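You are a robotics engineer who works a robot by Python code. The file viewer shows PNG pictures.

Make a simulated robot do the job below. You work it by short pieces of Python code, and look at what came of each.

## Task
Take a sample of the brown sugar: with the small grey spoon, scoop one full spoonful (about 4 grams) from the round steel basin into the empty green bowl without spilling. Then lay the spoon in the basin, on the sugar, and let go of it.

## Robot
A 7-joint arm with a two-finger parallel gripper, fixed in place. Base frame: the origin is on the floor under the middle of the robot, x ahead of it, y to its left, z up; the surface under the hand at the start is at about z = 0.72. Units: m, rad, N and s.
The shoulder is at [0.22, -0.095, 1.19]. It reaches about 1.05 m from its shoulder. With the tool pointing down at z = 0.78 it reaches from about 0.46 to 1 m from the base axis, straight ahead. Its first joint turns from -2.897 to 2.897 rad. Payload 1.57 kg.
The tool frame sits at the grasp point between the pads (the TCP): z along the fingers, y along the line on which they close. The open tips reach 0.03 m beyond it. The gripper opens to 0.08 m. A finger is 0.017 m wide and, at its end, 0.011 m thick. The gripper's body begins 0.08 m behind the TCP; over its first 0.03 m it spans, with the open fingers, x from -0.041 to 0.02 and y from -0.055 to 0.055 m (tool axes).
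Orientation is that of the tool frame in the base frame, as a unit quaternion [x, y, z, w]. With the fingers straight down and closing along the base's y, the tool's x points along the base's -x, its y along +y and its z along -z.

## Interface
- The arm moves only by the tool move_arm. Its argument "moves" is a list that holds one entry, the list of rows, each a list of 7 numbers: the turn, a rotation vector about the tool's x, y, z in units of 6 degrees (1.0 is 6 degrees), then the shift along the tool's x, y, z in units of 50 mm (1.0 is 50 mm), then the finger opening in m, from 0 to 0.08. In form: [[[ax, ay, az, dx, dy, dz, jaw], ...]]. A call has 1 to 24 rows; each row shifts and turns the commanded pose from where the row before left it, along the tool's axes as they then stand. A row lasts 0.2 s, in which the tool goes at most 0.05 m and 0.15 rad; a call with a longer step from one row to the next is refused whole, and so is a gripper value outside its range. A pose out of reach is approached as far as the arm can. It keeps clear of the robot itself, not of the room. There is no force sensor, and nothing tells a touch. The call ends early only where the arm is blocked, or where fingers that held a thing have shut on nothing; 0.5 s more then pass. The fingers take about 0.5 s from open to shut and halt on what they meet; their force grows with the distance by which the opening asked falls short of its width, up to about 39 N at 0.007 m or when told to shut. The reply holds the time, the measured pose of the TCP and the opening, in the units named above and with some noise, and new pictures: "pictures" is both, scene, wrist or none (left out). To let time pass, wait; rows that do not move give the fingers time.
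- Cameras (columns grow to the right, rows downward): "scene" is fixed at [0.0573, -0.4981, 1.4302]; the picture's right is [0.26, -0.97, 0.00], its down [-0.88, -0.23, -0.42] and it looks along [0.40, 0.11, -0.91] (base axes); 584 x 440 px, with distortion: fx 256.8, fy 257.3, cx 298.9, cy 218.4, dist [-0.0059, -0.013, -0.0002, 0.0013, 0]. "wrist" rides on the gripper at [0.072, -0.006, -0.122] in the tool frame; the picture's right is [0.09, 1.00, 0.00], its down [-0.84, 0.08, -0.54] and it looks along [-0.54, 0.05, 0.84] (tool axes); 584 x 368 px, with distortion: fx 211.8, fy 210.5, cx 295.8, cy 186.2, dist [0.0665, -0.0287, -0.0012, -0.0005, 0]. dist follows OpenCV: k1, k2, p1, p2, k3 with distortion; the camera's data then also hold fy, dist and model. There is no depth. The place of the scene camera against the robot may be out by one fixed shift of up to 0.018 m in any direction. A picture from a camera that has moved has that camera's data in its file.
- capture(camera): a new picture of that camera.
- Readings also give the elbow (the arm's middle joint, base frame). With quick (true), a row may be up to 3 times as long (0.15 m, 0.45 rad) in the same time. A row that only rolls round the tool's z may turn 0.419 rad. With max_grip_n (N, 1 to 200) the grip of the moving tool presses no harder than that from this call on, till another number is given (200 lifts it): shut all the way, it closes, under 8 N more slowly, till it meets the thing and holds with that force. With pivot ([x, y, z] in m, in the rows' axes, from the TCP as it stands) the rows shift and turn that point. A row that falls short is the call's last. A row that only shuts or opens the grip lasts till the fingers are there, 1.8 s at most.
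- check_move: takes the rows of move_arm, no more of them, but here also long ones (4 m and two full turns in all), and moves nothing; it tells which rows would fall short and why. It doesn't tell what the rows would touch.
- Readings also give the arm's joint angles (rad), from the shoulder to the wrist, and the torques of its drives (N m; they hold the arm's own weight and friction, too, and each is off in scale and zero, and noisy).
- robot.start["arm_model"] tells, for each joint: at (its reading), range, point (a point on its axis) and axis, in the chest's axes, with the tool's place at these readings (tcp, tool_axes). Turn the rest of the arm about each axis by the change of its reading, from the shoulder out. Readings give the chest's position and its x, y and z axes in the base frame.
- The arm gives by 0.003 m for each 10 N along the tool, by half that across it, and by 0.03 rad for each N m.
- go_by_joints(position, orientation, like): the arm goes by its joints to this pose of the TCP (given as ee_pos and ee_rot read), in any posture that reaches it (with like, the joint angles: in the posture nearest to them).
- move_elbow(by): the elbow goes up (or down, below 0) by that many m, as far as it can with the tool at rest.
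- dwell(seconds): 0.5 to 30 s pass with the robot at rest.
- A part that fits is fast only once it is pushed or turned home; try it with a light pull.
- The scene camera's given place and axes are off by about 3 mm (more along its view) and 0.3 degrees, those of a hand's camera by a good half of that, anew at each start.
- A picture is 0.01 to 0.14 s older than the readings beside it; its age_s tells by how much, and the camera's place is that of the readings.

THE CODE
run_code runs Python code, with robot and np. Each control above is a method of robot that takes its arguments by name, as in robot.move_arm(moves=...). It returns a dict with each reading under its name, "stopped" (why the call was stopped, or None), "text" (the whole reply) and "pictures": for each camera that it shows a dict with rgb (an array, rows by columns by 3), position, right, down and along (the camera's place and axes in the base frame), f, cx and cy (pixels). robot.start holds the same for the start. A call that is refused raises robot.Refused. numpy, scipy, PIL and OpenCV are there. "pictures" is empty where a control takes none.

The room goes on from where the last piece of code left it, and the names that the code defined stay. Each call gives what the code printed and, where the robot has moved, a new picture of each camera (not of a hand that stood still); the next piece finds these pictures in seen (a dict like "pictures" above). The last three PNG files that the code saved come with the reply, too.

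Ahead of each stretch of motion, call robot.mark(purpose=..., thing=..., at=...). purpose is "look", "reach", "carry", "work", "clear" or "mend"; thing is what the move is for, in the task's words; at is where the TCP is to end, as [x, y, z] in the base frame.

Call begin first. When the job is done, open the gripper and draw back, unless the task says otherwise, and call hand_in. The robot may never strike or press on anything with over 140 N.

Request:
begin()

```text
The code runs in /workdir/runs/start0.
time_s: 0.0
ee_pos: [0.5578, -0.2875, 0.9631]
ee_rot: [-0.001, 1.0, 0.001, -0.001]
finger_gap: 0.0801
joint angles: [0.541, 0.506, 0.028, 2.363, -0.131, 0.314, -0.548]
joint torques: [-0.28, -19.89, -1.07, -3.98, 0.15, -0.06, -0.05]
elbow: [0.4335, -0.2232, 1.5497]
chest position: [0.2209, -0.0004, 1.1891]
chest axes: [[1.0, 0.0004, -0.0009], [-0.0004, 1.0, 0.001], [0.0009, -0.001, 1.0]]
at 0 s; pictures: scene, wrist
```

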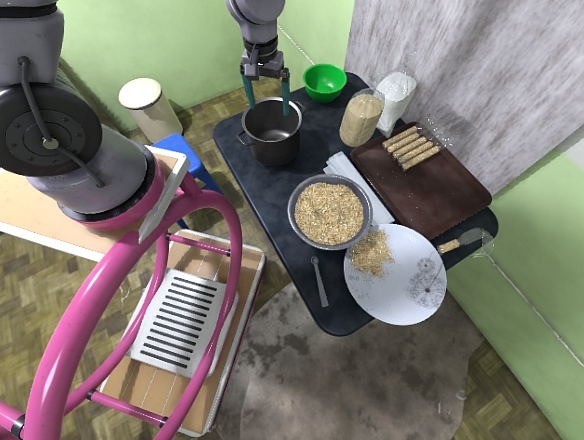

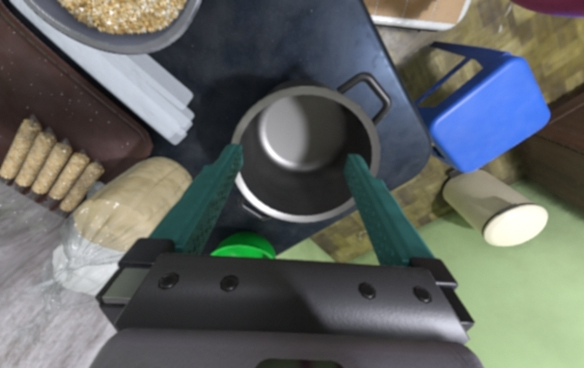

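```python
import cv2
from PIL import Image
print(robot.start.keys())
print(robot.start['arm_model'])
for k,v in robot.start['pictures'].items():
    print(k,{a:b for a,b in v.items() if a!='rgb'})
S0=robot.start['pictures']['scene'];W0=robot.start['pictures']['wrist']
def crop(p,box,s,name):
    im=Image.fromarray(p['rgb'] if isinstance(p,dict) else p).crop(box)
    im=im.resize((im.width*s,im.height*s),Image.BICUBIC);im.save(name)
crop(S0,(200,40,510,350),4,'a.png')
crop(S0,(275,160,400,320),8,'b.png')
crop(W0,(0,0,584,368),2,'c.png')
```

```text
dict_keys(['stopped', 'text', 'time_s', 'ee_pos', 'ee_rot', 'finger_gap', 'joint angles', 'joint torques', 'elbow', 'chest position', 'chest axes', 'pictures', 'arm_model'])
{'at': [0.54175, 0.50632, 0.0281, 2.36318, -0.1302, 0.31486, -0.54786], 'range': [[-2.86234, 2.86234], [-1.46608, 2.05949], [-2.56563, 2.56563], [0.03491, 2.56563], [-2.86234, 2.86234], [-2.86234, 2.86234], [-3.00197, 3.00197]], 'point': [[-0.0009, -0.0939, -0.1492], [-0.0011, -0.0938, 0.0008], [0.053, -0.1263, 0.1149], [0.2101, -0.2194, 0.3615], [0.2738, -0.2539, 0.2537], [0.337, -0.286, 0.0014], [0.337, -0.2861, -0.0686]], 'axis': [[0.0009, -0.001, -1.0], [0.5156, 0.8568, -0.0004], [0.4147, -0.2492, 0.8752], [0.4943, 0.8692, 0.0132], [0.2411, -0.1225, -0.9627], [0.4511, 0.7389, -0.5006], [0.001, -0.0012, -1.0]], 'slides': [False, False, False, False, False, False, False], 'tcp': [0.3372, -0.2863, -0.2236], 'tool_axes': [[-1.0, -0.0005, -0.001], [-0.0005, 1.0, -0.0012], [0.001, -0.0012, -1.0]]}
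scene {'position': array([ 0.0573, -0.4981,  1.4302]), 'right': array([ 0.2565, -0.9665,  0.    ]), 'down': array([-0.878 , -0.233 , -0.4181]), 'along': array([ 0.4041,  0.1073, -0.9084]), 'f': 256.8, 'cx': 298.9, 'cy': 218.4, 'fy': 257.3, 'dist': array([-0.0059, -0.013 , -0.0002,  0.0013,  0.    ]), 'model': 'radial', 'age_s': 0.075}
wrist {'position': array([ 0.4867, -0.2956,  1.0858]), 'right': array([-0.0926,  0.9957,  0.0016]), 'down': array([0.8372, 0.0771, 0.5414]), 'along': array([ 0.5389,  0.0515, -0.8407]), 'f': 211.8, 'cx': 295.8, 'cy': 186.2, 'fy': 210.5, 'dist': array([ 0.0665, -0.0287, -0.0012, -0.0005,  0.    ]), 'model': 'radial', 'age_s': 0.089}
at 0 s; pictures: a.png, b.png, c.png
```

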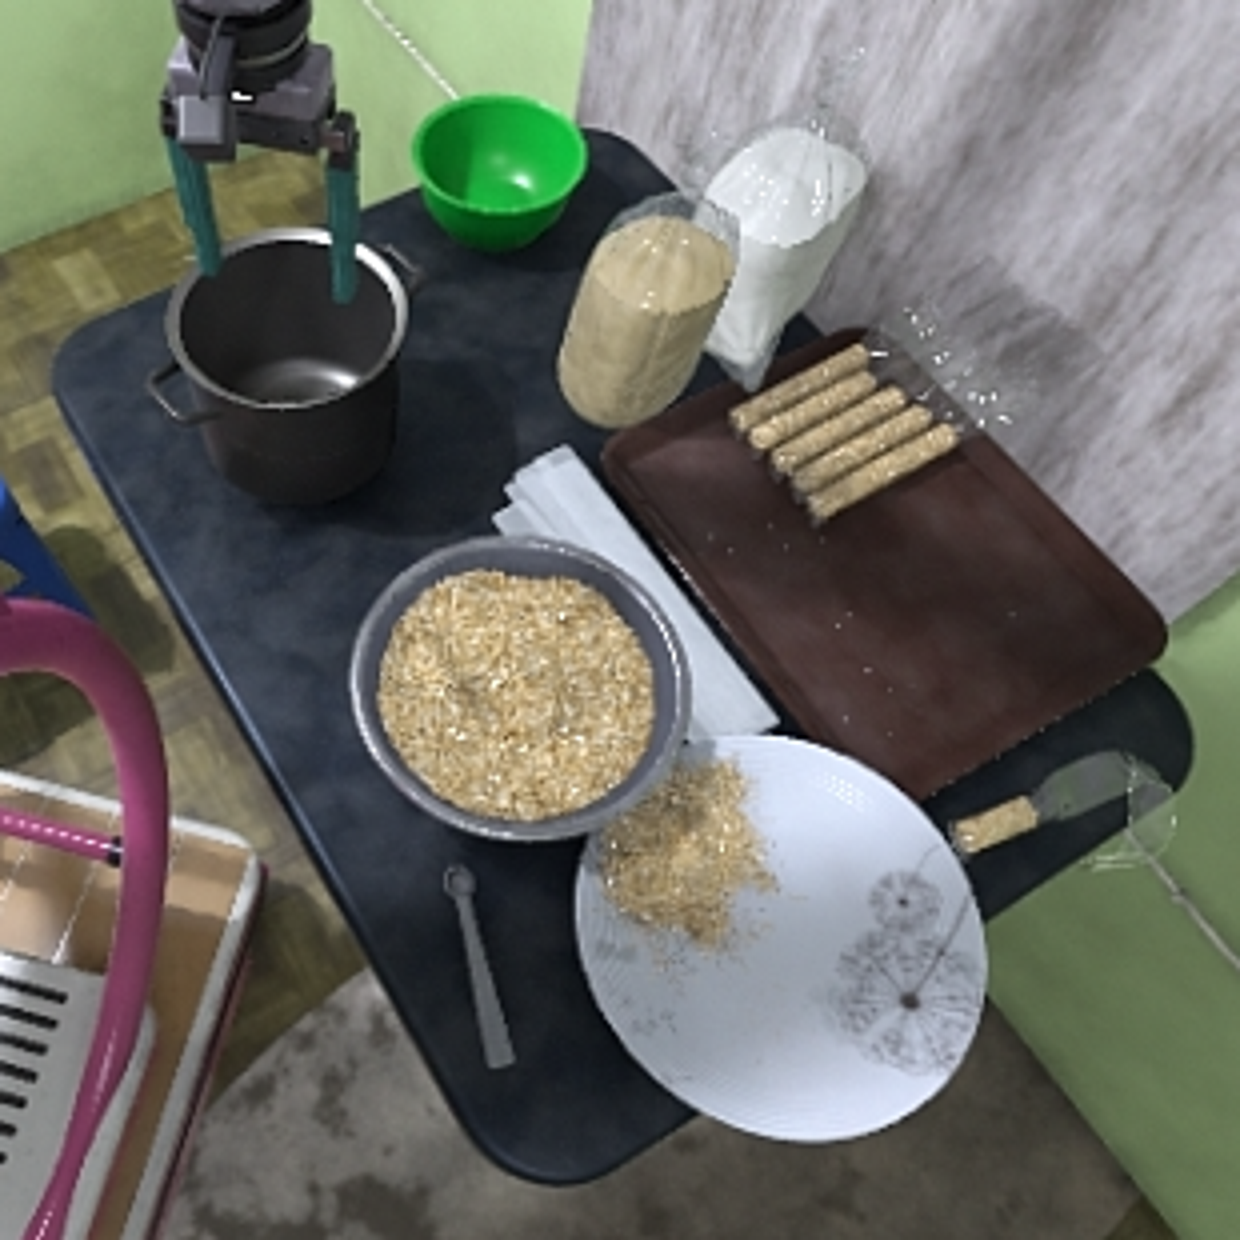

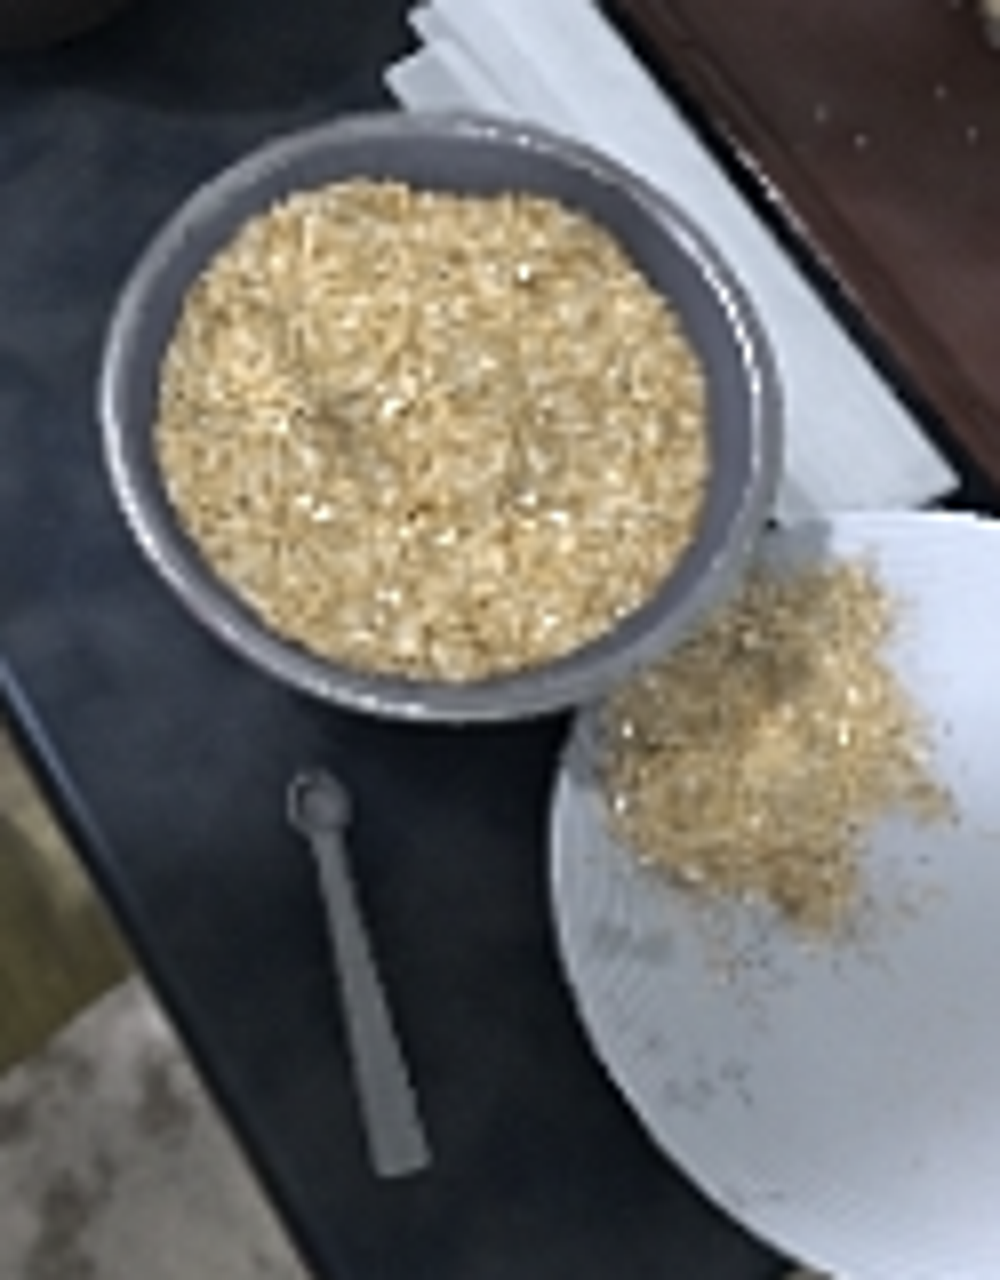

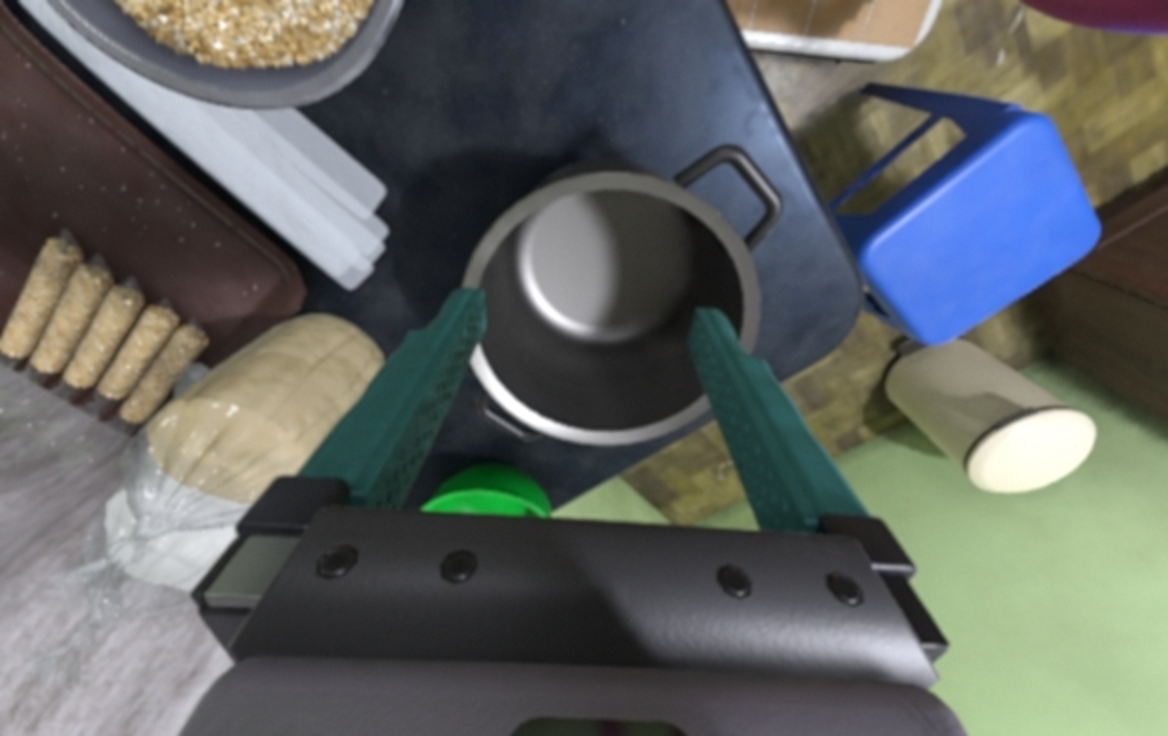

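```python
from scipy.spatial.transform import Rotation as Rot
from scipy.optimize import least_squares
np.set_printoptions(precision=4,suppress=True,linewidth=150)
def Kmat(p): return np.array([[p['f'],0,p['cx']],[0,p['fy'],p['cy']],[0,0,1.]])
def Rc(p): return np.array([p['right'],p['down'],p['along']]).T
def ray(p,uv):
    uv=np.array(uv,float).reshape(-1,1,2)
    n=cv2.undistortPointsIter(uv,Kmat(p),np.array(p['dist']),None,None,(3,100,1e-9)).reshape(-1,2)
    d=np.c_[n,np.ones(len(n))]@Rc(p).T
    return d/np.linalg.norm(d,axis=1)[:,None]
def onz(p,uv,z):
    d=ray(p,uv);t=(z-p['position'][2])/d[:,2]
    return (p['position']+d*t[:,None]).squeeze()
def proj(p,X):
    X=np.array(X,float).reshape(-1,3)
    c=(X-p['position'])@Rc(p)
    return cv2.projectPoints(c,np.zeros(3),np.zeros(3),Kmat(p),np.array(p['dist']))[0].reshape(-1,2)
def tri(obs):
    A=np.zeros((3,3));b=np.zeros(3)
    for p,uv in obs:
        d=ray(p,uv)[0];M=np.eye(3)-np.outer(d,d);A+=M;b+=M@p['position']
    X=np.linalg.solve(A,b)
    return X,[ (proj(p,X)[0]-uv).round(1) for p,uv in obs]
def avg(cam,n=6):
    ps=[robot.capture(camera=cam)['pictures'][cam] for i in range(n)]
    q=dict(ps[0]);q['rgb']=np.mean([p['rgb'] for p in ps],0).round().astype(np.uint8)
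    for k in ['position','right','down','along']: q[k]=np.mean([p[k] for p in ps],0)
    return q
S0=avg('scene');W0=avg('wrist')
def B(u,v): return (275+(u+.5)/8-.5,160+(v+.5)/8-.5)
def A(u,v): return (200+(u+.5)/4-.5,40+(v+.5)/4-.5)
for z in (0.72,0.73):
  print('spoon',onz(S0,[B(313,768),B(320,800),B(288,803),B(353,797),B(378,1176),B(430,1164)],z))
for z in (.76,.78,.8):
  print('basin',onz(S0,[B(100,410),B(785,420),B(440,110),B(440,722)],z))
print('green',onz(S0,[A(413,155),A(587,155),A(500,95),A(500,220)],.78))
print('tips',proj(S0,[[.5578,-.2875+.045,.9331],[.5578,-.2875-.045,.9331]]),A(210,275),A(343,300))
print('pot handle',tri([(S0,A(152,380)),(W0,(366,76))]))
print('napkin',tri([(S0,A(567,445)),(W0,(176,145))]))
print('napkin',tri([(S0,A(493,519)),(W0,(194,95))]))
crop(S0,(295,245,345,315),16,'a.png')
crop(S0,(230,40,430,180),6,'b.png')
```

```text
spoon [[ 0.2714 -0.4849  0.72  ]
 [ 0.2607 -0.49    0.72  ]
 [ 0.2567 -0.4793  0.72  ]
 [ 0.2647 -0.5011  0.72  ]
 [ 0.1423 -0.5378  0.72  ]
 [ 0.1503 -0.5535  0.72  ]]
spoon [[ 0.2684 -0.4851  0.73  ]
 [ 0.2578 -0.4901  0.73  ]
 [ 0.2539 -0.4796  0.73  ]
 [ 0.2618 -0.501   0.73  ]
 [ 0.1411 -0.5372  0.73  ]
 [ 0.149  -0.5527  0.73  ]]
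basin [[ 0.3701 -0.3794  0.76  ]
 [ 0.4299 -0.6209  0.76  ]
 [ 0.5296 -0.4718  0.76  ]
 [ 0.2861 -0.5236  0.76  ]]
basin [[ 0.3607 -0.3829  0.78  ]
 [ 0.4188 -0.6172  0.78  ]
 [ 0.5155 -0.4726  0.78  ]
 [ 0.2793 -0.5228  0.78  ]]
basin [[ 0.3514 -0.3865  0.8   ]
 [ 0.4077 -0.6135  0.8   ]
 [ 0.5014 -0.4734  0.8   ]
 [ 0.2724 -0.5221  0.8   ]]
green [[ 0.9051 -0.288   0.78  ]
 [ 0.9467 -0.4449  0.78  ]
 [ 1.0099 -0.3479  0.78  ]
 [ 0.8417 -0.3851  0.78  ]]
tips [[254.3368 108.6558]
 [286.8588 115.0096]] (252.125, 108.375) (285.375, 114.625)
pot handle (array([ 0.4968, -0.2238,  0.8923]), [array([5.2, 0.7]), array([18.5, -3.9])])
napkin (array([ 0.6493, -0.49  ,  0.7304]), [array([-0.2,  0.2]), array([-0.4,  0.4])])
napkin (array([ 0.5632, -0.446 ,  0.7263]), [array([ 0.1, -0.1]), array([ 0.1, -0.1])])
at 0 s; pictures: a.png, b.png
```

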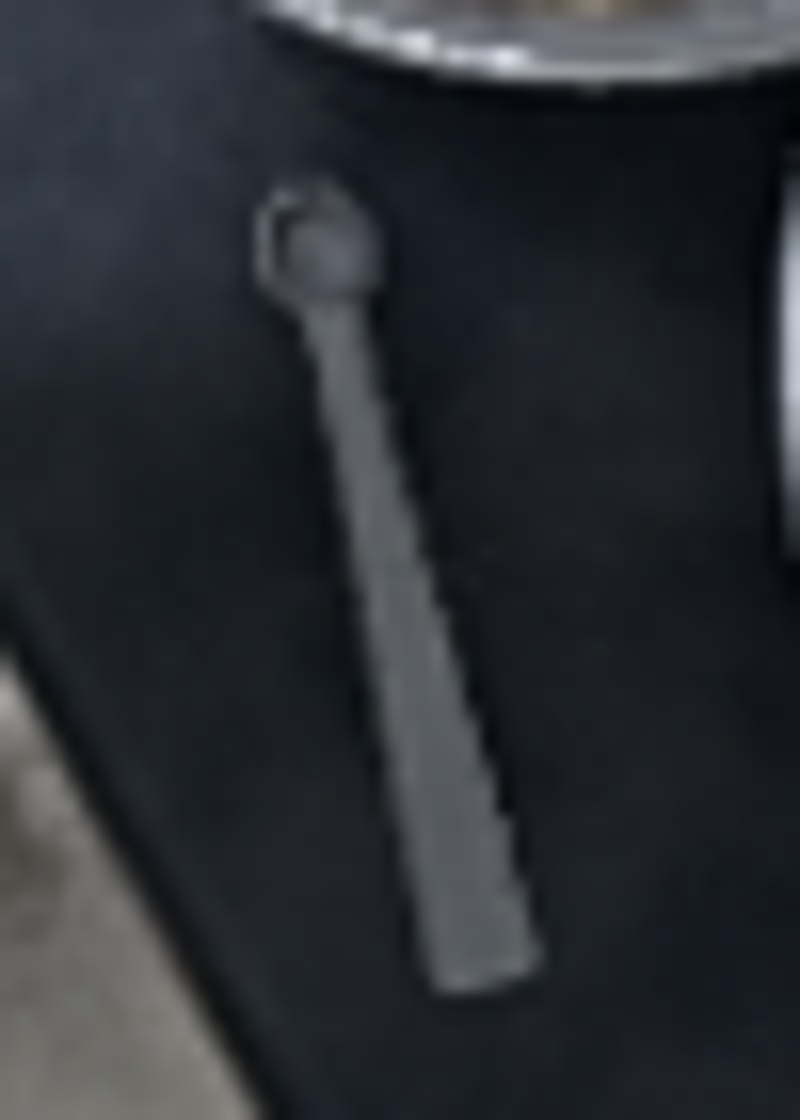

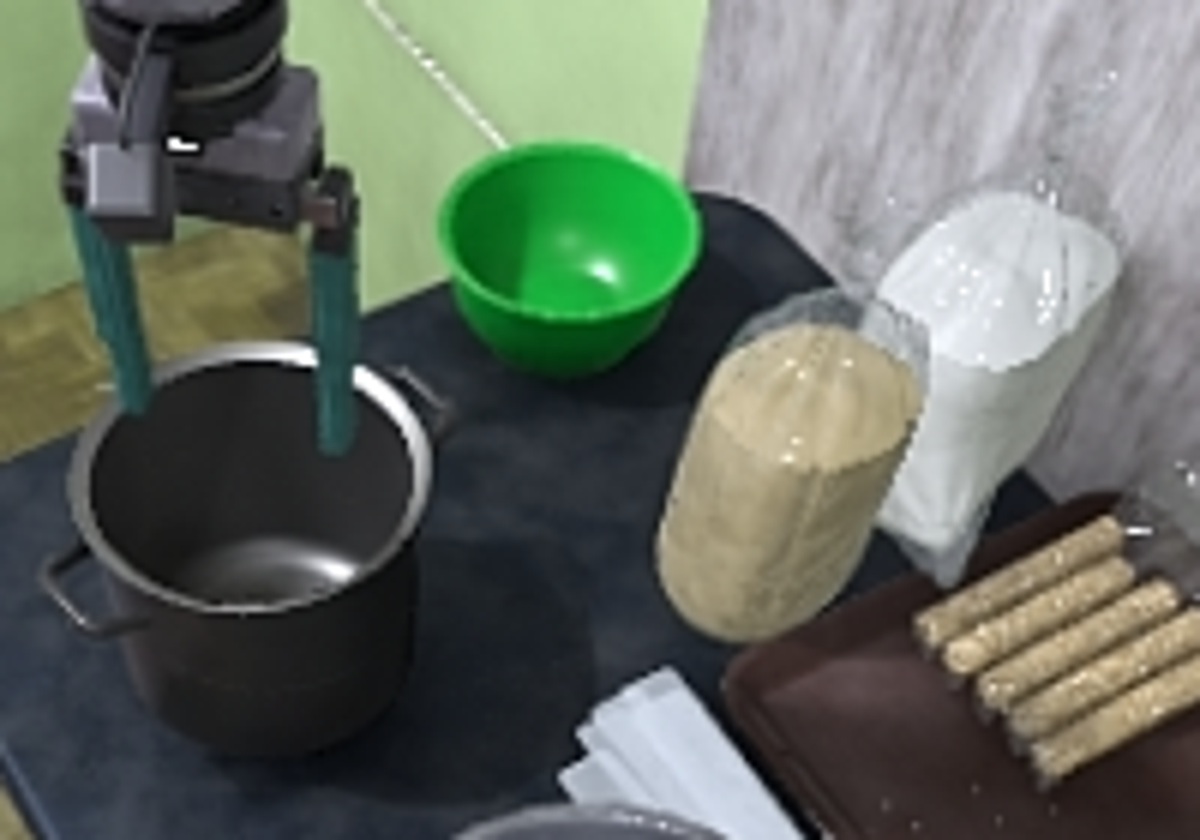

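```python
def C(u,v): return (230+(u+.5)/6-.5,40+(v+.5)/6-.5)
def fitcircle(obs,x0):
    def res(x):
        r=[]
        for p,uvs in obs:
            P=onz(p,uvs,x[2]).reshape(-1,3)
            r+=list((np.linalg.norm(P[:,:2]-x[:2],axis=1)-x[3])/np.linalg.norm(P-p['position'],axis=1)*p['f'])
        return r
    s=least_squares(res,x0);return s.x,np.round(s.fun,1)
H=lambda u,v:((u+.5)/2-.5,(v+.5)/2-.5)
print('pot',fitcircle([(S0,[C(68,490),C(435,460),C(270,341),C(240,616),C(120,580),C(380,560)]),(W0,[H(610,170),H(761,300),H(610,444),H(466,280),H(510,210),H(710,207),H(520,418)])],[.62,-.28,.85,.09]))
print('basin',fitcircle([(S0,[B(98,410),B(785,420),B(440,110),B(440,724),B(200,188),B(690,205),B(200,620)]),(W0,[H(250,107),H(403,3),H(50,3),H(150,82),H(350,76)])],[.39,-.5,.79,.12]))
print('green',fitcircle([(S0,[C(438,225),C(703,235),C(565,141),C(570,320),C(470,170),C(670,178),C(475,285),C(665,295)]),(W0,[H(422,509),H(485,490),H(548,514),H(450,495),H(520,497)])],[.9,-.37,.8,.08]))
print('table',onz(S0,[A(55,380),A(270,790),A(480,1150),A(560,1185),A(690,1115),A(1190,740),A(620,140),A(370,205),A(100,320)],.72))
print('bag base',onz(S0,[A(560,370),A(610,425),A(680,385),A(750,385)],.725))
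print('bag top',tri([(S0,C(820,330)),(W0,H(170,490))]), onz(S0,[C(820,295),C(1030,180)],.9))
AM=robot.start['arm_model'];CH=np.array(robot.start['chest position']);CA=np.array(robot.start['chest axes']).T
def fk(q):
    R=np.eye(3);t=np.zeros(3);pts=[];axs=[]
    for i in range(7):
        a=np.array(AM['axis'][i]);a/=np.linalg.norm(a);p=np.array(AM['point'][i])
        pts.append(CH+CA@(R@p+t));axs.append(CA@R@a)
        Ri=Rot.from_rotvec(a*(q[i]-AM['at'][i])).as_matrix()
        t=t+R@(p-Ri@p);R=R@Ri
    return CH+CA@(R@np.array(AM['tcp'])+t),CA@R@np.array(AM['tool_axes']).T,np.array(pts),np.array(axs)
def ikstep(q,P,R):
    q=np.array(q,float)
    for it in range(60):
        p,r,pts,axs=fk(q)
        e=np.r_[P-p,0.3*Rot.from_matrix(R@r.T).as_rotvec()]
        if np.linalg.norm(e)<1e-4:break
        J=np.r_[np.cross(axs,p-pts).T,0.3*axs.T]
        q+=J.T@np.linalg.solve(J@J.T+1e-4*np.eye(6),e)
        q=np.clip(q,*np.array(AM['range']).T)
    return q,np.linalg.norm(e)
def Rtool(head,tau):
    h=np.array([np.cos(np.radians(head)),np.sin(np.radians(head)),0]);u=np.array([0,0,1.]);t=np.radians(tau)
    z=np.sin(t)*h-np.cos(t)*u;x=np.cos(t)*h+np.sin(t)*u
    return np.array([x,np.cross(z,x),z]).T
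def rows_for(P0,R0,poses,jaw):
    rows=[]
    for i,(P,R) in enumerate(poses):
        rv=Rot.from_matrix(R0.T@R).as_rotvec();d=R0.T@(P-P0)
        rows.append([float(x) for x in np.r_[np.degrees(rv)/6,d/.05,jaw[i] if np.ndim(jaw) else jaw]]);P0,R0=P,R
    return rows
Pc=np.array(robot.start['ee_pos']);Rcmd=Rot.from_quat(robot.start['ee_rot']).as_matrix()
q0=np.array(robot.start['joint angles'])
print(fk(q0)[0])
```

```text
pot (array([ 0.6009, -0.2734,  0.8649,  0.0862]), array([ 2.2,  0.5,  2.2,  0.7,  1.6, -1.7,  1. , -1. , -0.4, -0.2,  0.2, -1.5, -0.2]))
basin (array([ 0.3936, -0.4982,  0.7875,  0.1196]), array([ 0.3, -0. , -0.1,  0.2,  0.1,  1. , -0.2, -0. ,  0. , -1.1,  0.7, -0.4]))
green (array([ 0.9008, -0.3686,  0.7985,  0.082 ]), array([-0.8, -0. ,  0.7, -1.7, -0. ,  0.1, -2.3, -1.1,  0.1,  1.3,  0.1,  0.2,  1.1]))
table [[ 0.6139 -0.0322  0.72  ]
 [ 0.2906 -0.3392  0.72  ]
 [ 0.0921 -0.5434  0.72  ]
 [ 0.0851 -0.5966  0.72  ]
 [ 0.1472 -0.6699  0.72  ]
 [ 0.507  -0.9994  0.72  ]
 [ 1.0601 -0.4686  0.72  ]
 [ 0.9018 -0.2459  0.72  ]
 [ 0.6916 -0.0444  0.72  ]]
bag base [[ 0.736  -0.4685  0.725 ]
 [ 0.686  -0.5224  0.725 ]
 [ 0.7463 -0.5747  0.725 ]
 [ 0.7624 -0.6347  0.725 ]]
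bag top (array([ 0.7088, -0.5229,  0.91  ]), [array([-0.5,  1.6]), array([-1.5,  3.8])]) [[ 0.753  -0.5199  0.9   ]
 [ 0.8675 -0.6127  0.9   ]]
[ 0.5584 -0.2863  0.9651]
at 0 s; pictures: none, as the robot has not moved
```

```python
from scipy.spatial.transform import Slerp
def interp(a,b,n):
    s=Slerp([0,1],Rot.from_matrix([a[1],b[1]]))
    return [(a[0]+(b[0]-a[0])*t,s(t).as_matrix()) for t in np.arange(1,n+1)/n]
def tiltR(az,ang):
    a=np.radians(az);return Rot.from_rotvec(np.radians(ang)*np.array([-np.sin(a),np.cos(a),0])).as_matrix()
V=lambda *a:np.array(a,float)
tau=40
base=[('mid',V(.33,-.45,.95),Rtool(90,15)),('pre',V(.12,-.558,.82),Rtool(26,tau)),('grasp',V(.155,-.54,.75),Rtool(26,tau)),('up',V(.2,-.53,.87),Rtool(26,tau)),('dig',V(.32,-.53,.83),Rtool(26,0)),('level',V(.32,-.53,.85),Rtool(26,tau)),('carry',V(.55,-.43,.92),Rtool(15,tau)),('green',V(.79,-.39,.85),Rtool(10,tau))]
def sim(seq,q,cur,pr=True):
    for nme,P,R in seq:
        mx=0
        for p,r in interp(cur,(P,R),20):
            q2,e=ikstep(q,p,r);mx=max(mx,abs(q2-q).max());q=q2
        cur=(P,R)
        if pr:print(nme,q.round(2),round(e,4),round(mx,2),'elbow',fk(q)[2][3].round(2),'wrist',fk(q)[2][5].round(2))
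    return q,cur
q,cur=sim(base,q0,(Pc,Rcmd))
bl=cur[1].T@(V(.9,-.37,.83)-cur[0])
for az in (-35,10,35,55,80):
    R=tiltR(az,105)@cur[1];sim([('dump%d'%az,V(.9,-.37,.79)-R@bl,R)],q,cur)
    print(robot.check_move(moves=[rows_for(Pc,Rcmd,[(p,r) for _,p,r in base]+[(V(.9,-.37,.79)-R@bl,R)],.04)])['text'])
```

```text
mid [ 1.09  0.62 -0.26  2.25  0.22  0.68 -0.28] 0.0 0.04 elbow [ 0.34 -0.35  1.52] wrist [ 0.33 -0.51  1.17]
pre [ 1.79  1.14 -0.26  1.68  0.42  1.29 -0.28] 0.0 0.05 elbow [ 0.12 -0.49  1.33] wrist [-0.01 -0.62  0.99]
grasp [ 1.77  1.26 -0.22  1.69  0.55  1.16 -0.29] 0.0 0.01 elbow [ 0.13 -0.51  1.28] wrist [ 0.03 -0.6   0.92]
up [ 1.67  0.98 -0.24  1.91  0.52  1.19 -0.23] 0.0 0.01 elbow [ 0.17 -0.47  1.4 ] wrist [ 0.07 -0.59  1.04]
dig [ 1.06  0.93 -0.34  2.14  1.12  0.33  0.15] 0.0 0.05 elbow [ 0.39 -0.42  1.42] wrist [ 0.32 -0.53  1.05]
level [ 1.51  1.   -0.14  1.95  0.72  1.05 -0.13] 0.0 0.04 elbow [ 0.24 -0.48  1.39] wrist [ 0.19 -0.59  1.02]
carry [ 1.15  0.78  0.05  2.25  1.44  0.75 -0.02] 0.0 0.04 elbow [ 0.36 -0.4   1.47] wrist [ 0.41 -0.47  1.09]
green [0.76 1.03 0.14 1.85 1.89 0.52 0.16] 0.0 0.03 elbow [ 0.51 -0.36  1.38] wrist [ 0.65 -0.42  1.02]
dump-35 [-2.67 -0.29 -2.57  0.03 -2.86  2.86  3.  ] 0.9147 6.0 elbow [ 0.37 -0.15  1.6 ] wrist [ 0.44 -0.2   1.97]
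would fall short: row 9 (row 9: the arm is stretched; short by 0.05 m and 0.75 rad; no clear posture reaches the last pose from here)
dump10 [ 2.86 -1.14 -2.57  1.5  -1.19  1.87 -3.  ] 0.6468 4.73 elbow [0.61 0.04 1.34] wrist [0.74 0.29 1.08]
would fall short: row 9 (row 9: the arm is stretched; short by 0.059 m and 0.646 rad; no clear posture reaches the last pose from here)
dump35 [-0.01  1.67  2.05  0.03  1.08 -2.45  0.3 ] 0.1911 1.78 elbow [ 0.65 -0.05  1.17] wrist [ 1.04 -0.07  1.12]
would fall short: row 9 (row 9: the arm is stretched; short by 0.013 m and 0.14 rad; no clear posture reaches the last pose from here; it does with the tool turned by [0.314, -0.349, 0.209] rad about the base axes)
dump55 [-0.4   1.52 -0.67  1.22  2.86 -1.26  0.34] 0.0 0.12 elbow [0.63 0.05 1.18] wrist [ 0.89 -0.08  0.92]
every row is in reach
dump80 [-0.87  2.06 -1.13  1.7   2.44 -0.36  1.04] 0.0041 0.21 elbow [0.49 0.17 0.97] wrist [ 0.7  -0.12  0.83]
every row is in reach
at 0 s; pictures: scene, wrist
```

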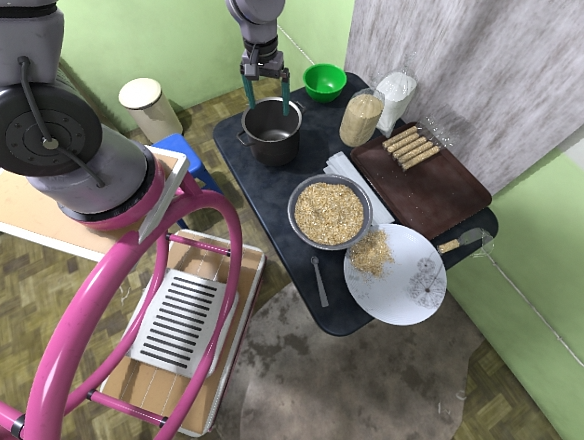

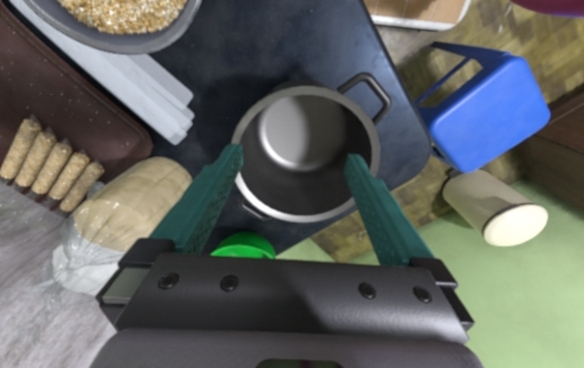

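```python
def cyl(p,c,r,top):
    dr=np.linalg.norm(p[:2]-c)-r;dz=p[2]-top
    return np.hypot(max(dr,0),max(dz,0)) if (dr>0 or dz>0) else max(dr,dz)
GB=V(.90,-.365,.80,.082);BS=V(.394,-.496,.7875,.12)
def ring(p,g): return np.hypot(np.linalg.norm(p[:2]-g[:2])-g[3],p[2]-g[2])
def clear(q):
    p,r,pts,_=fk(q);sp=[]
    for a,b,rad in [(pts[3],pts[4],.065),(pts[4],pts[5],.06),(pts[5],p-.14*r[:,2],.055)]:
        sp+=[(a+(b-a)*t,rad) for t in np.linspace(0,1,6)]
    sp+=[(p+r@V(-.01,y,-.1),.035) for y in(-.03,0,.03)]+[(p+r@V(.075,-.006,-.135),.035)]+[(p+r@V(0,0,z),.02) for z in(.015,-.02,-.05)]
    o={}
    for n,f in dict(pot=lambda x:cyl(x,V(.603,-.273),.09,.865),bag=lambda x:cyl(x,V(.73,-.52),.06,.93),bag2=lambda x:cyl(x,V(.83,-.61),.08,.93),green=lambda x:ring(x,GB),basin=lambda x:ring(x,BS),table=lambda x:x[2]-.72).items():
        o[n]=min(f(x)-rad for x,rad in sp)
    return o
def simposes(q,poses):
    o={};em=0;mx=0;tr=0
    for p,r in poses:
        q2,e=ikstep(q,p,r);mx=max(mx,abs(q2-q).max());tr+=abs(q2-q).sum();q=q2;em=max(em,e)
        for k,v in clear(q).items():o[k]=round(float(min(o.get(k,9),v)),3)
    return q,round(em,4),round(mx,2),round(tr,2),o
for tau in (40,45):
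  for h0 in (26,):
    R0=Rtool(h0,tau);bl=Rtool(0,tau).T@V(.09,0,0)+V(0,0,.026)
    b0=V(.885,-.365,.825)
    q,cur=sim(base[:-1]+[('g',b0-R0@bl,R0)],q0,(Pc,Rcmd),False)
    for hd,phi in [(26,45),(26,60),(50,20),(50,35),(50,50),(70,15),(70,30),(90,0),(90,20),(110,0)]:
        R=tiltR(hd+phi,110)@Rtool(hd,tau)
        ps=[(b-r@bl,r) for b,r in interp((b0,R0),(V(.895,-.365,.785),R),20)]
        print(tau,hd,phi,*simposes(q,ps))
```

```text
40 26 45 [-0.65    1.6894 -0.9497  1.485   2.7862 -0.769   0.219 ] 0.0001 0.2 7.75 {'pot': 0.063, 'bag': -0.035, 'bag2': 0.058, 'green': 0.027, 'basin': 0.214, 'table': 0.058}
40 26 60 [-0.9098  2.0595 -1.1734  1.7439  2.3849 -0.2337  0.8787] 0.0362 0.42 11.09 {'pot': -0.002, 'bag': -0.036, 'bag2': 0.06, 'green': 0.018, 'basin': 0.209, 'table': 0.046}
40 50 20 [-0.5834  1.8594 -1.3719  1.1768  0.0713  1.156   1.7455] 0.0 0.13 7.99 {'pot': 0.073, 'bag': -0.036, 'bag2': 0.054, 'green': 0.028, 'basin': 0.218, 'table': 0.09}
40 50 35 [-0.7215  1.7224 -1.0528  1.6432  2.6704 -0.408  -0.0008] 0.0001 0.21 7.31 {'pot': 0.058, 'bag': -0.037, 'bag2': 0.056, 'green': 0.027, 'basin': 0.214, 'table': 0.073}
40 50 50 [-0.9642  2.0595 -1.3293  1.9019  2.8623  0.2609  0.097 ] 0.1078 0.24 9.86 {'pot': -0.008, 'bag': -0.037, 'bag2': 0.057, 'green': 0.025, 'basin': 0.209, 'table': 0.096}
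40 70 15 [-0.6937  1.8898 -1.3816  1.4086  0.3252  0.792   1.5861] 0.0 0.12 7.23 {'pot': 0.073, 'bag': -0.037, 'bag2': 0.053, 'green': 0.028, 'basin': 0.218, 'table': 0.093}
40 70 30 [-0.8221  1.9141 -1.224   1.8017  2.8623  0.0498 -0.3919] 0.0001 0.22 7.9 {'pot': 0.035, 'bag': -0.038, 'bag2': 0.054, 'green': 0.026, 'basin': 0.213, 'table': 0.079}
40 90 0 [-0.5825  1.7767 -1.2743  1.2419  0.0195  0.9423  1.4696] 0.0 0.11 6.96 {'pot': 0.076, 'bag': -0.036, 'bag2': 0.05, 'green': 0.028, 'basin': 0.22, 'table': 0.099}
40 90 20 [-0.804   1.9006 -1.2477  1.8309  2.8256  0.1918 -0.6313] 0.0001 0.25 7.72 {'pot': 0.044, 'bag': -0.039, 'bag2': 0.053, 'green': 0.026, 'basin': 0.214, 'table': 0.09}
40 110 0 [-0.7466  1.8431 -1.3002  1.6035  0.5842  0.3404  1.1919] 0.0 0.11 5.9 {'pot': 0.075, 'bag': -0.037, 'bag2': 0.05, 'green': 0.027, 'basin': 0.218, 'table': 0.099}
45 26 45 [-0.7049  1.7136 -1.0224  1.5634  2.8623 -0.5759  0.0781] 0.0001 0.19 8.11 {'pot': 0.058, 'bag': -0.04, 'bag2': 0.058, 'green': 0.027, 'basin': 0.2, 'table': 0.069}
45 26 60 [-0.9746  2.0595 -1.2598  1.82    2.8623  0.0102  0.3733] 0.0827 0.22 10.31 {'pot': -0.011, 'bag': -0.04, 'bag2': 0.06, 'green': 0.021, 'basin': 0.195, 'table': 0.091}
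45 50 20 [-0.6014  1.8227 -1.3567  1.2477  0.1796  1.0599  1.6936] 0.0001 0.14 8.2 {'pot': 0.068, 'bag': -0.043, 'bag2': 0.054, 'green': 0.028, 'basin': 0.204, 'table': 0.099}
45 50 35 [-0.7523  1.7426 -1.1113  1.7032  2.8623 -0.23   -0.2615] 0.0001 0.18 7.61 {'pot': 0.054, 'bag': -0.042, 'bag2': 0.056, 'green': 0.027, 'basin': 0.2, 'table': 0.086}
45 50 50 [-0.9502  2.0595 -1.3305  1.9483  2.8623  0.426  -0.0406] 0.0961 0.21 9.91 {'pot': -0.007, 'bag': -0.042, 'bag2': 0.057, 'green': 0.025, 'basin': 0.195, 'table': 0.095}
45 70 15 [-0.6912  1.8348 -1.3532  1.4564  0.433   0.7231  1.4867] 0.0001 0.13 7.36 {'pot': 0.069, 'bag': -0.044, 'bag2': 0.053, 'green': 0.028, 'basin': 0.204, 'table': 0.098}
45 70 30 [-0.8001  1.8587 -1.2103  1.8455  2.8623  0.1815 -0.5142] 0.0001 0.18 7.97 {'pot': 0.035, 'bag': -0.044, 'bag2': 0.055, 'green': 0.026, 'basin': 0.199, 'table': 0.093}
45 90 0 [-0.5708  1.7195 -1.2409  1.2722  0.0803  0.8985  1.408 ] 0.0 0.11 7.08 {'pot': 0.071, 'bag': -0.043, 'bag2': 0.049, 'green': 0.028, 'basin': 0.206, 'table': 0.099}
45 90 20 [-0.7614  1.8007 -1.2058  1.8613  2.8623  0.2892 -0.8217] 0.0001 0.18 7.66 {'pot': 0.049, 'bag': -0.045, 'bag2': 0.053, 'green': 0.026, 'basin': 0.2, 'table': 0.097}
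45 110 0 [-0.7124  1.7454 -1.2447  1.6195  0.6506  0.3093  1.0579] 0.0 0.11 5.9 {'pot': 0.071, 'bag': -0.044, 'bag2': 0.047, 'green': 0.027, 'basin': 0.204, 'table': 0.098}
at 0 s; pictures: none, as the robot has not moved
```

```python
LOG=[]
def go(poses,jaw,pictures='none',**kw):
    global Pc,Rcmd,last,qn
    rows=rows_for(Pc,Rcmd,poses,jaw)
    a=np.array(rows);print('rows',len(rows),'max turn',np.radians(6*np.linalg.norm(a[:,:3],axis=1).max()).round(3),'max shift',(.05*np.linalg.norm(a[:,3:6],axis=1).max()).round(4))
    r=robot.move_arm(moves=[rows],pictures=pictures,**kw)
    Pc,Rcmd=poses[-1];last=r;qn=np.array(r['joint angles']);LOG.append(r)
    Rm=Rot.from_quat(r['ee_rot']).as_matrix()
    print('stopped',r['stopped'],'pos',r['ee_pos'],'err',np.array(r['ee_pos'])-Pc,'rot err',Rot.from_matrix(Rm@Rcmd.T).as_rotvec(),'gap',r['finger_gap'],'\nq',qn,'tq',r['joint torques'],'elbow',r['elbow'])
    return r
ps=interp((Pc,Rcmd),(V(.31,-.45,.93),Rtool(80,20)),13)
print(robot.check_move(moves=[rows_for(Pc,Rcmd,ps,.08)])['text'])
robot.mark(purpose='reach',thing='small grey spoon',at=[.31,-.45,.93])
r=go(ps,.08)
W1=avg('wrist');S1=avg('scene')
crop(W1,(0,0,584,368),3,'a.png')
```

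```text
every row is in reach
rows 13 max turn 0.136 max shift 0.0229
stopped None pos [0.3111, -0.4484, 0.9324] err [0.0011 0.0016 0.0024] rot err [-0.0036 -0.0006  0.0003] gap 0.0801 
q [ 1.185  0.677 -0.246  2.232  0.274  0.737 -0.279] tq [0.28, -21.7, -2.52, -3.73, 0.06, 0.21, -0.12] elbow [0.3251, -0.3787, 1.5054]
at 4 s; pictures: scene, wrist, a.png
```

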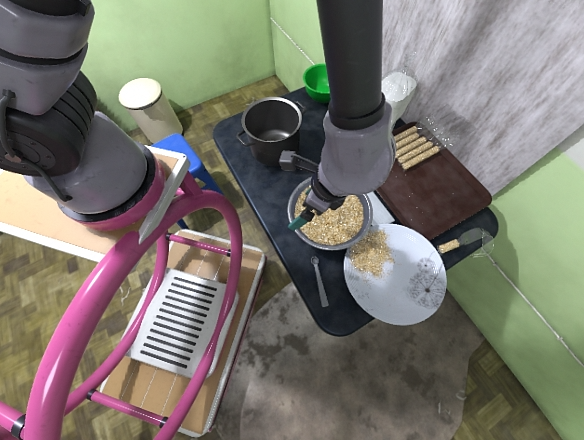

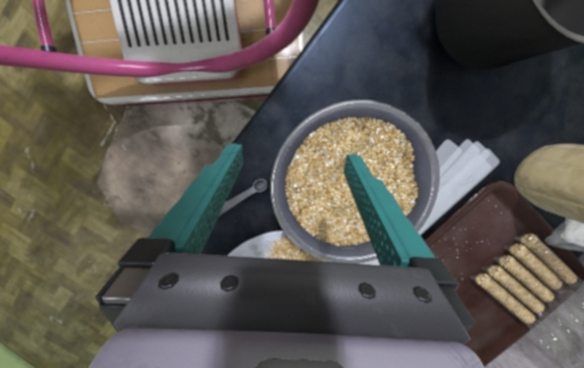

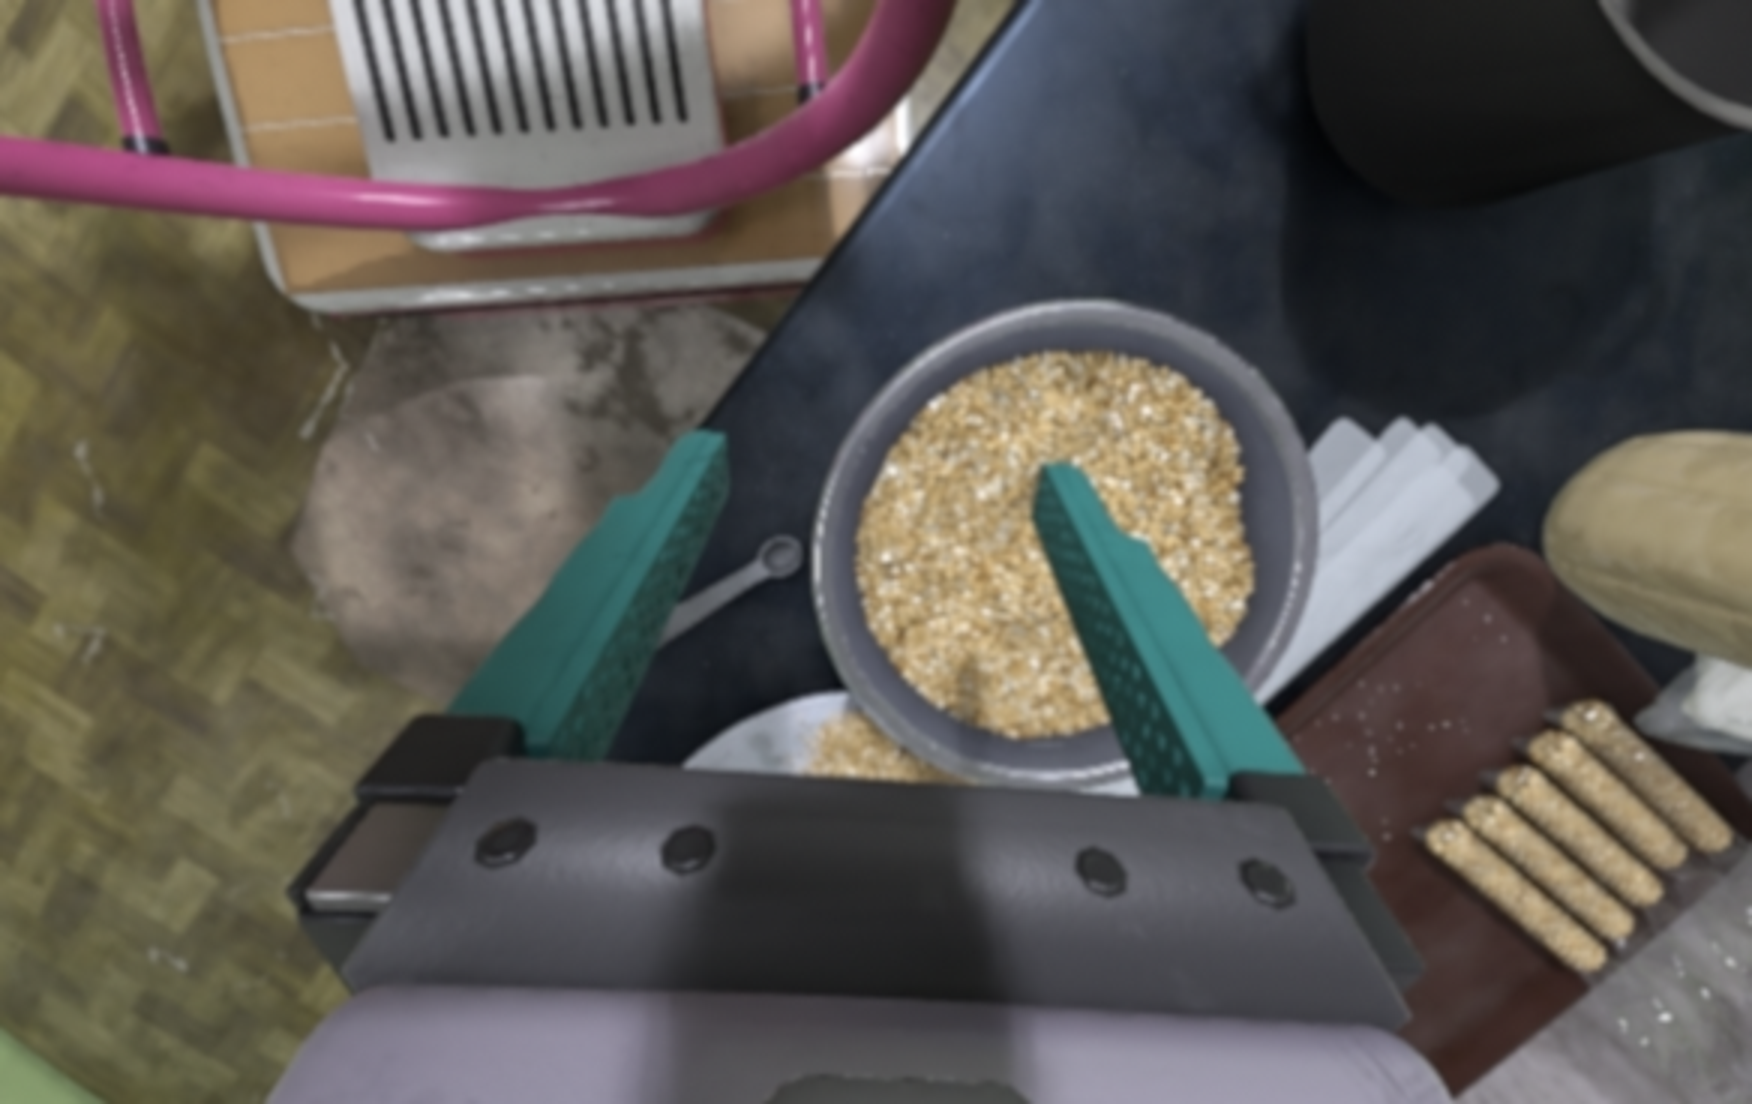

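```python
T=lambda u,v:((u+.5)/3-.5,(v+.5)/3-.5)
D=lambda u,v:(295+(u+.5)/16-.5,245+(v+.5)/16-.5)
def meas(n=8):
    rs=[robot.capture(camera='wrist') for i in range(n)]
    P=np.array([r['ee_pos'] for r in rs]);R=Rot.from_quat([r['ee_rot'] for r in rs]).mean().as_matrix()
    print('meas',P.mean(0),P.std(0),'err',P.mean(0)-Pc,'roterr',Rot.from_matrix(R@Rcmd.T).as_rotvec());return P.mean(0),R
try: meas()
except Exception as e: print(e)
print(fk(qn)[0])
print('bowl',tri([(S0,D(318,243)),(W1,T(780,557))]),onz(W1,T(780,557),.732),onz(S0,D(318,243),.732))
print('napkin',tri([(S0,A(567,445)),(W0,(176,145)),(W1,T(1500,486))]),tri([(W0,(176,145)),(W1,T(1500,486))]))
print('napkin',tri([(S0,A(493,519)),(W0,(194,95)),(W1,T(1344,416))]),tri([(W0,(194,95)),(W1,T(1344,416))]))
w0=(W0,[H(250,107),H(403,3),H(50,3),H(150,82),H(350,76)]);w1=(W1,[T(811,560),T(1080,298),T(1320,530),T(900,365),T(1250,368),T(850,698),T(960,778),T(1290,660)])
print('basin',fitcircle([w0,w1],[.39,-.5,.79,.12]))
print('basin',fitcircle([(S0,[B(98,410),B(785,420),B(440,110),B(440,724),B(200,188),B(690,205),B(200,620)]),w0,w1],[.39,-.5,.79,.12]))
def ortho(p,c,half,z,res=.001):
    xs=np.arange(-half,half,res);X,Y=np.meshgrid(c[0]+xs,c[1]-xs)
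    uv=proj(p,np.c_[X.ravel(),Y.ravel(),np.full(X.size,z)]).astype(np.float32).reshape(X.shape+(2,))
    return cv2.remap(p['rgb'],uv[...,0],uv[...,1],cv2.INTER_CUBIC)
Image.fromarray(np.hstack([ortho(p,BS,.14,.76,.0005) for p in (S0,W0,W1)])).save('a.png')
print(onz(S0,[D(435,997),D(545,968)],.723))
```

```text
'ee_pos'
[ 0.3097 -0.4451  0.9328]
bowl (array([ 0.2542, -0.4904,  0.7417]), [array([ 0.2, -0. ]), array([-0.2, -0.3])]) [ 0.2528 -0.4929  0.732 ] [ 0.2567 -0.4898  0.732 ]
napkin (array([ 0.6508, -0.4921,  0.7242]), [array([0.2, 1.2]), array([ 0.2, -0.2]), array([ 3.6, -0.8])]) (array([ 0.6537, -0.4955,  0.7167]), [array([ 0.6, -0.4]), array([0.7, 0.5])])
napkin (array([ 0.5632, -0.4468,  0.7224]), [array([0.2, 0.7]), array([ 0.5, -0.6]), array([ 2.4, -0.4])]) (array([ 0.5644, -0.4486,  0.7174]), [array([ 0.8, -0.5]), array([0.7, 0.6])])
basin (array([ 0.3931, -0.5027,  0.7783,  0.1206]), array([ 0.1, -0.1,  0.2,  1.3, -0.6, -0.5,  0.3, -0.7,  1.2, -1.1,  0.2, -1. ,  0.9]))
basin (array([ 0.3933, -0.5013,  0.7812,  0.12  ]), array([ 1.2, -0.6,  1.5, -1. ,  1.9,  1.6, -0.4,  0.2,  0.2, -0. ,  1.3, -0.4, -0.2, -0.5, -1.7,  1. , -2.2,  0.6, -0.8,  0.3]))
[[ 0.1412 -0.5375  0.723 ]
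 [ 0.1502 -0.554   0.723 ]]
at 4 s; pictures: a.png
```

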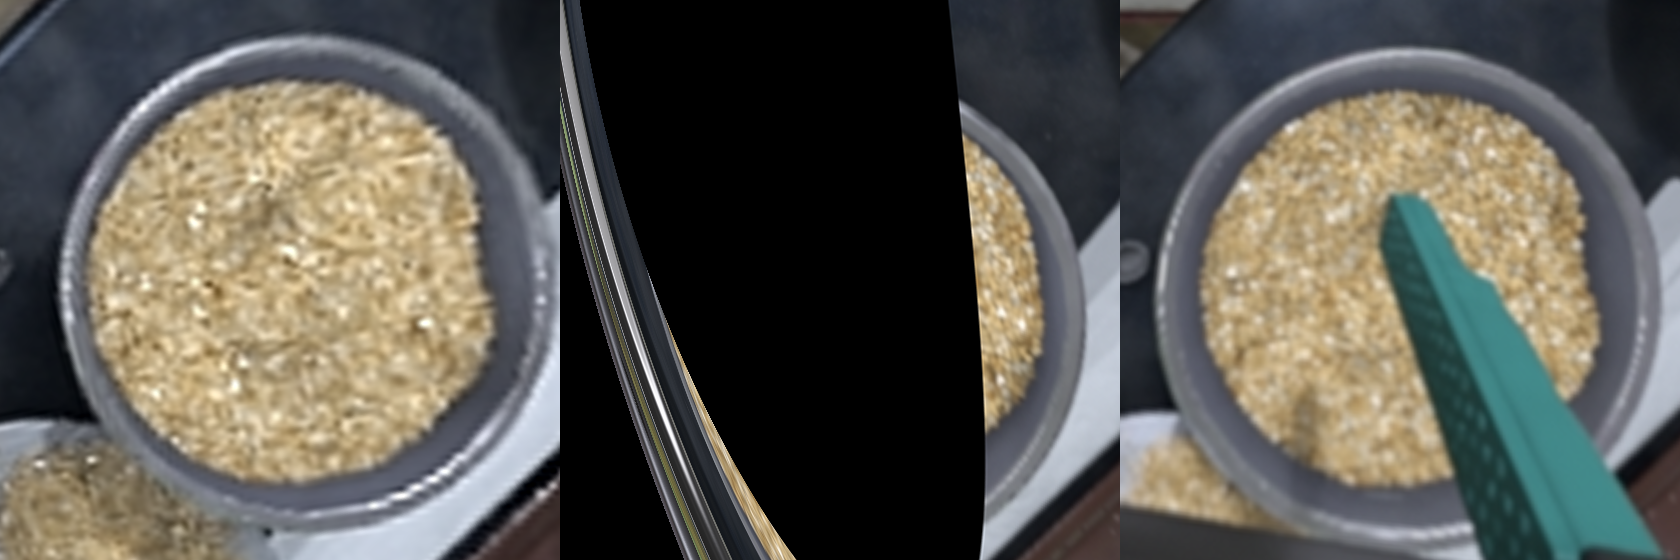

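```python
from scipy.interpolate import CubicSpline
def bez(pts,n):
    pts=np.array(pts);o=[]
    for t in np.arange(1,n+1)/n:
        p=pts.copy()
        while len(p)>1:p=p[:-1]*(1-t)+p[1:]*t
        o.append(p[0])
    return o
tgt=V(.14,-.55,.795)
n=9
ps=list(zip(bez([Pc,V(.16,-.54,.89),tgt],n),[r for _,r in interp((Pc,Rcmd),(tgt,Rtool(26,40)),n)]))
q=qn
for p,r in ps:
    q,e=ikstep(q,p,r);pts=fk(q)[2];print(p,pts[3],np.linalg.norm(pts[3]-S0['position']).round(3),round(clear(q)['basin'],3))
print(robot.check_move(moves=[rows_for(Pc,Rcmd,ps,.04)])['text'])
print(robot.capture(camera='wrist').keys())
# pink frame
print(tri([(S0,(167,236)),(W1,T(812,95))]),tri([(S0,(91,397)),(W1,T(143,147))]),tri([(S0,(229,253)),(W1,T(812,95))]),tri([(S0,(165,423)),(W1,T(143,147))]))
```

```text
[ 0.2783 -0.469   0.9204] [ 0.2991 -0.4053  1.4855] 0.265 0.099
[ 0.2498 -0.486   0.9095] [ 0.2733 -0.4256  1.4686] 0.231 0.091
[ 0.2244 -0.5011  0.8972] [ 0.2486 -0.4434  1.45  ] 0.2 0.087
[ 0.2023 -0.5142  0.8836] [ 0.2251 -0.4585  1.43  ] 0.172 0.087
[ 0.1835 -0.5253  0.8686] [ 0.2028 -0.4712  1.4089] 0.149 0.09
[ 0.1678 -0.5344  0.8522] [ 0.1818 -0.4816  1.3871] 0.133 0.095
[ 0.1553 -0.5416  0.8345] [ 0.1624 -0.4899  1.3647] 0.124 0.1
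[ 0.146  -0.5468  0.8154] [ 0.1445 -0.4962  1.3419] 0.124 0.105
[ 0.14  -0.55   0.795] [ 0.1284 -0.5009  1.3188] 0.132 0.11
every row is in reach
dict_keys(['stopped', 'text', 'taken', 'pictures'])
(array([ 0.2369, -0.2492,  0.8779]), [array([ 49. , -11.1]), array([-107. , -138.1])]) (array([-0.1776, -0.1295,  0.6378]), [array([49.9, -6.6]), array([-45.7, -50.6])]) (array([ 0.2855, -0.1408,  0.4068]), [array([0.6, 0.4]), array([ 0.1, -1.3])]) (array([-0.3098, -0.1395,  0.3992]), [array([-0.2, -0.1]), array([0.1, 0.2])])
at 4 s; pictures: scene, wrist
```

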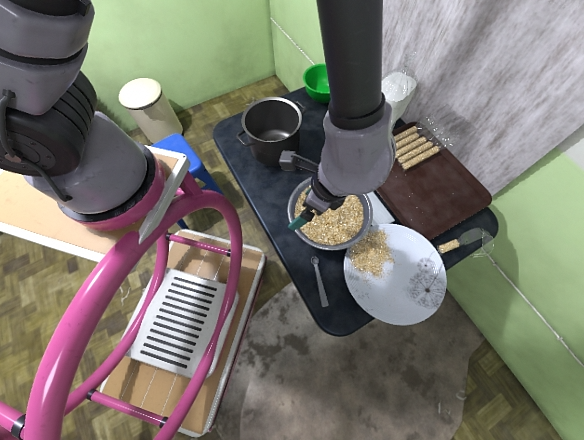

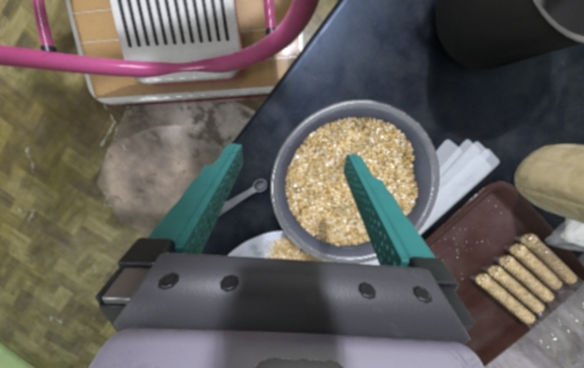

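```python
tgt=V(.142,-.549,.79)
ps=list(zip(bez([Pc,V(.19,-.525,.86),tgt],n),[r for _,r in interp((Pc,Rcmd),(tgt,Rtool(26,40)),n)]))
robot.mark(purpose='reach',thing='small grey spoon',at=tgt.tolist())
r=go(ps,np.linspace(.076,.04,n))
W2=avg('wrist',10)
crop(W2,(0,0,584,368),3,'a.png')
```

```text
rows 9 max turn 0.111 max shift 0.0341
stopped None pos [0.1407, -0.5503, 0.7924] err [-0.0013 -0.0013  0.0024] rot err [-0.0038 -0.0047  0.0017] gap 0.0398 
q [ 1.778  1.182 -0.236  1.71   0.483  1.215 -0.291] tq [-0.25, -30.4, -3.63, -4.13, 0.19, 0.43, -0.17] elbow [0.1253, -0.4993, 1.3193]
at 6 s; pictures: scene, wrist, a.png
```

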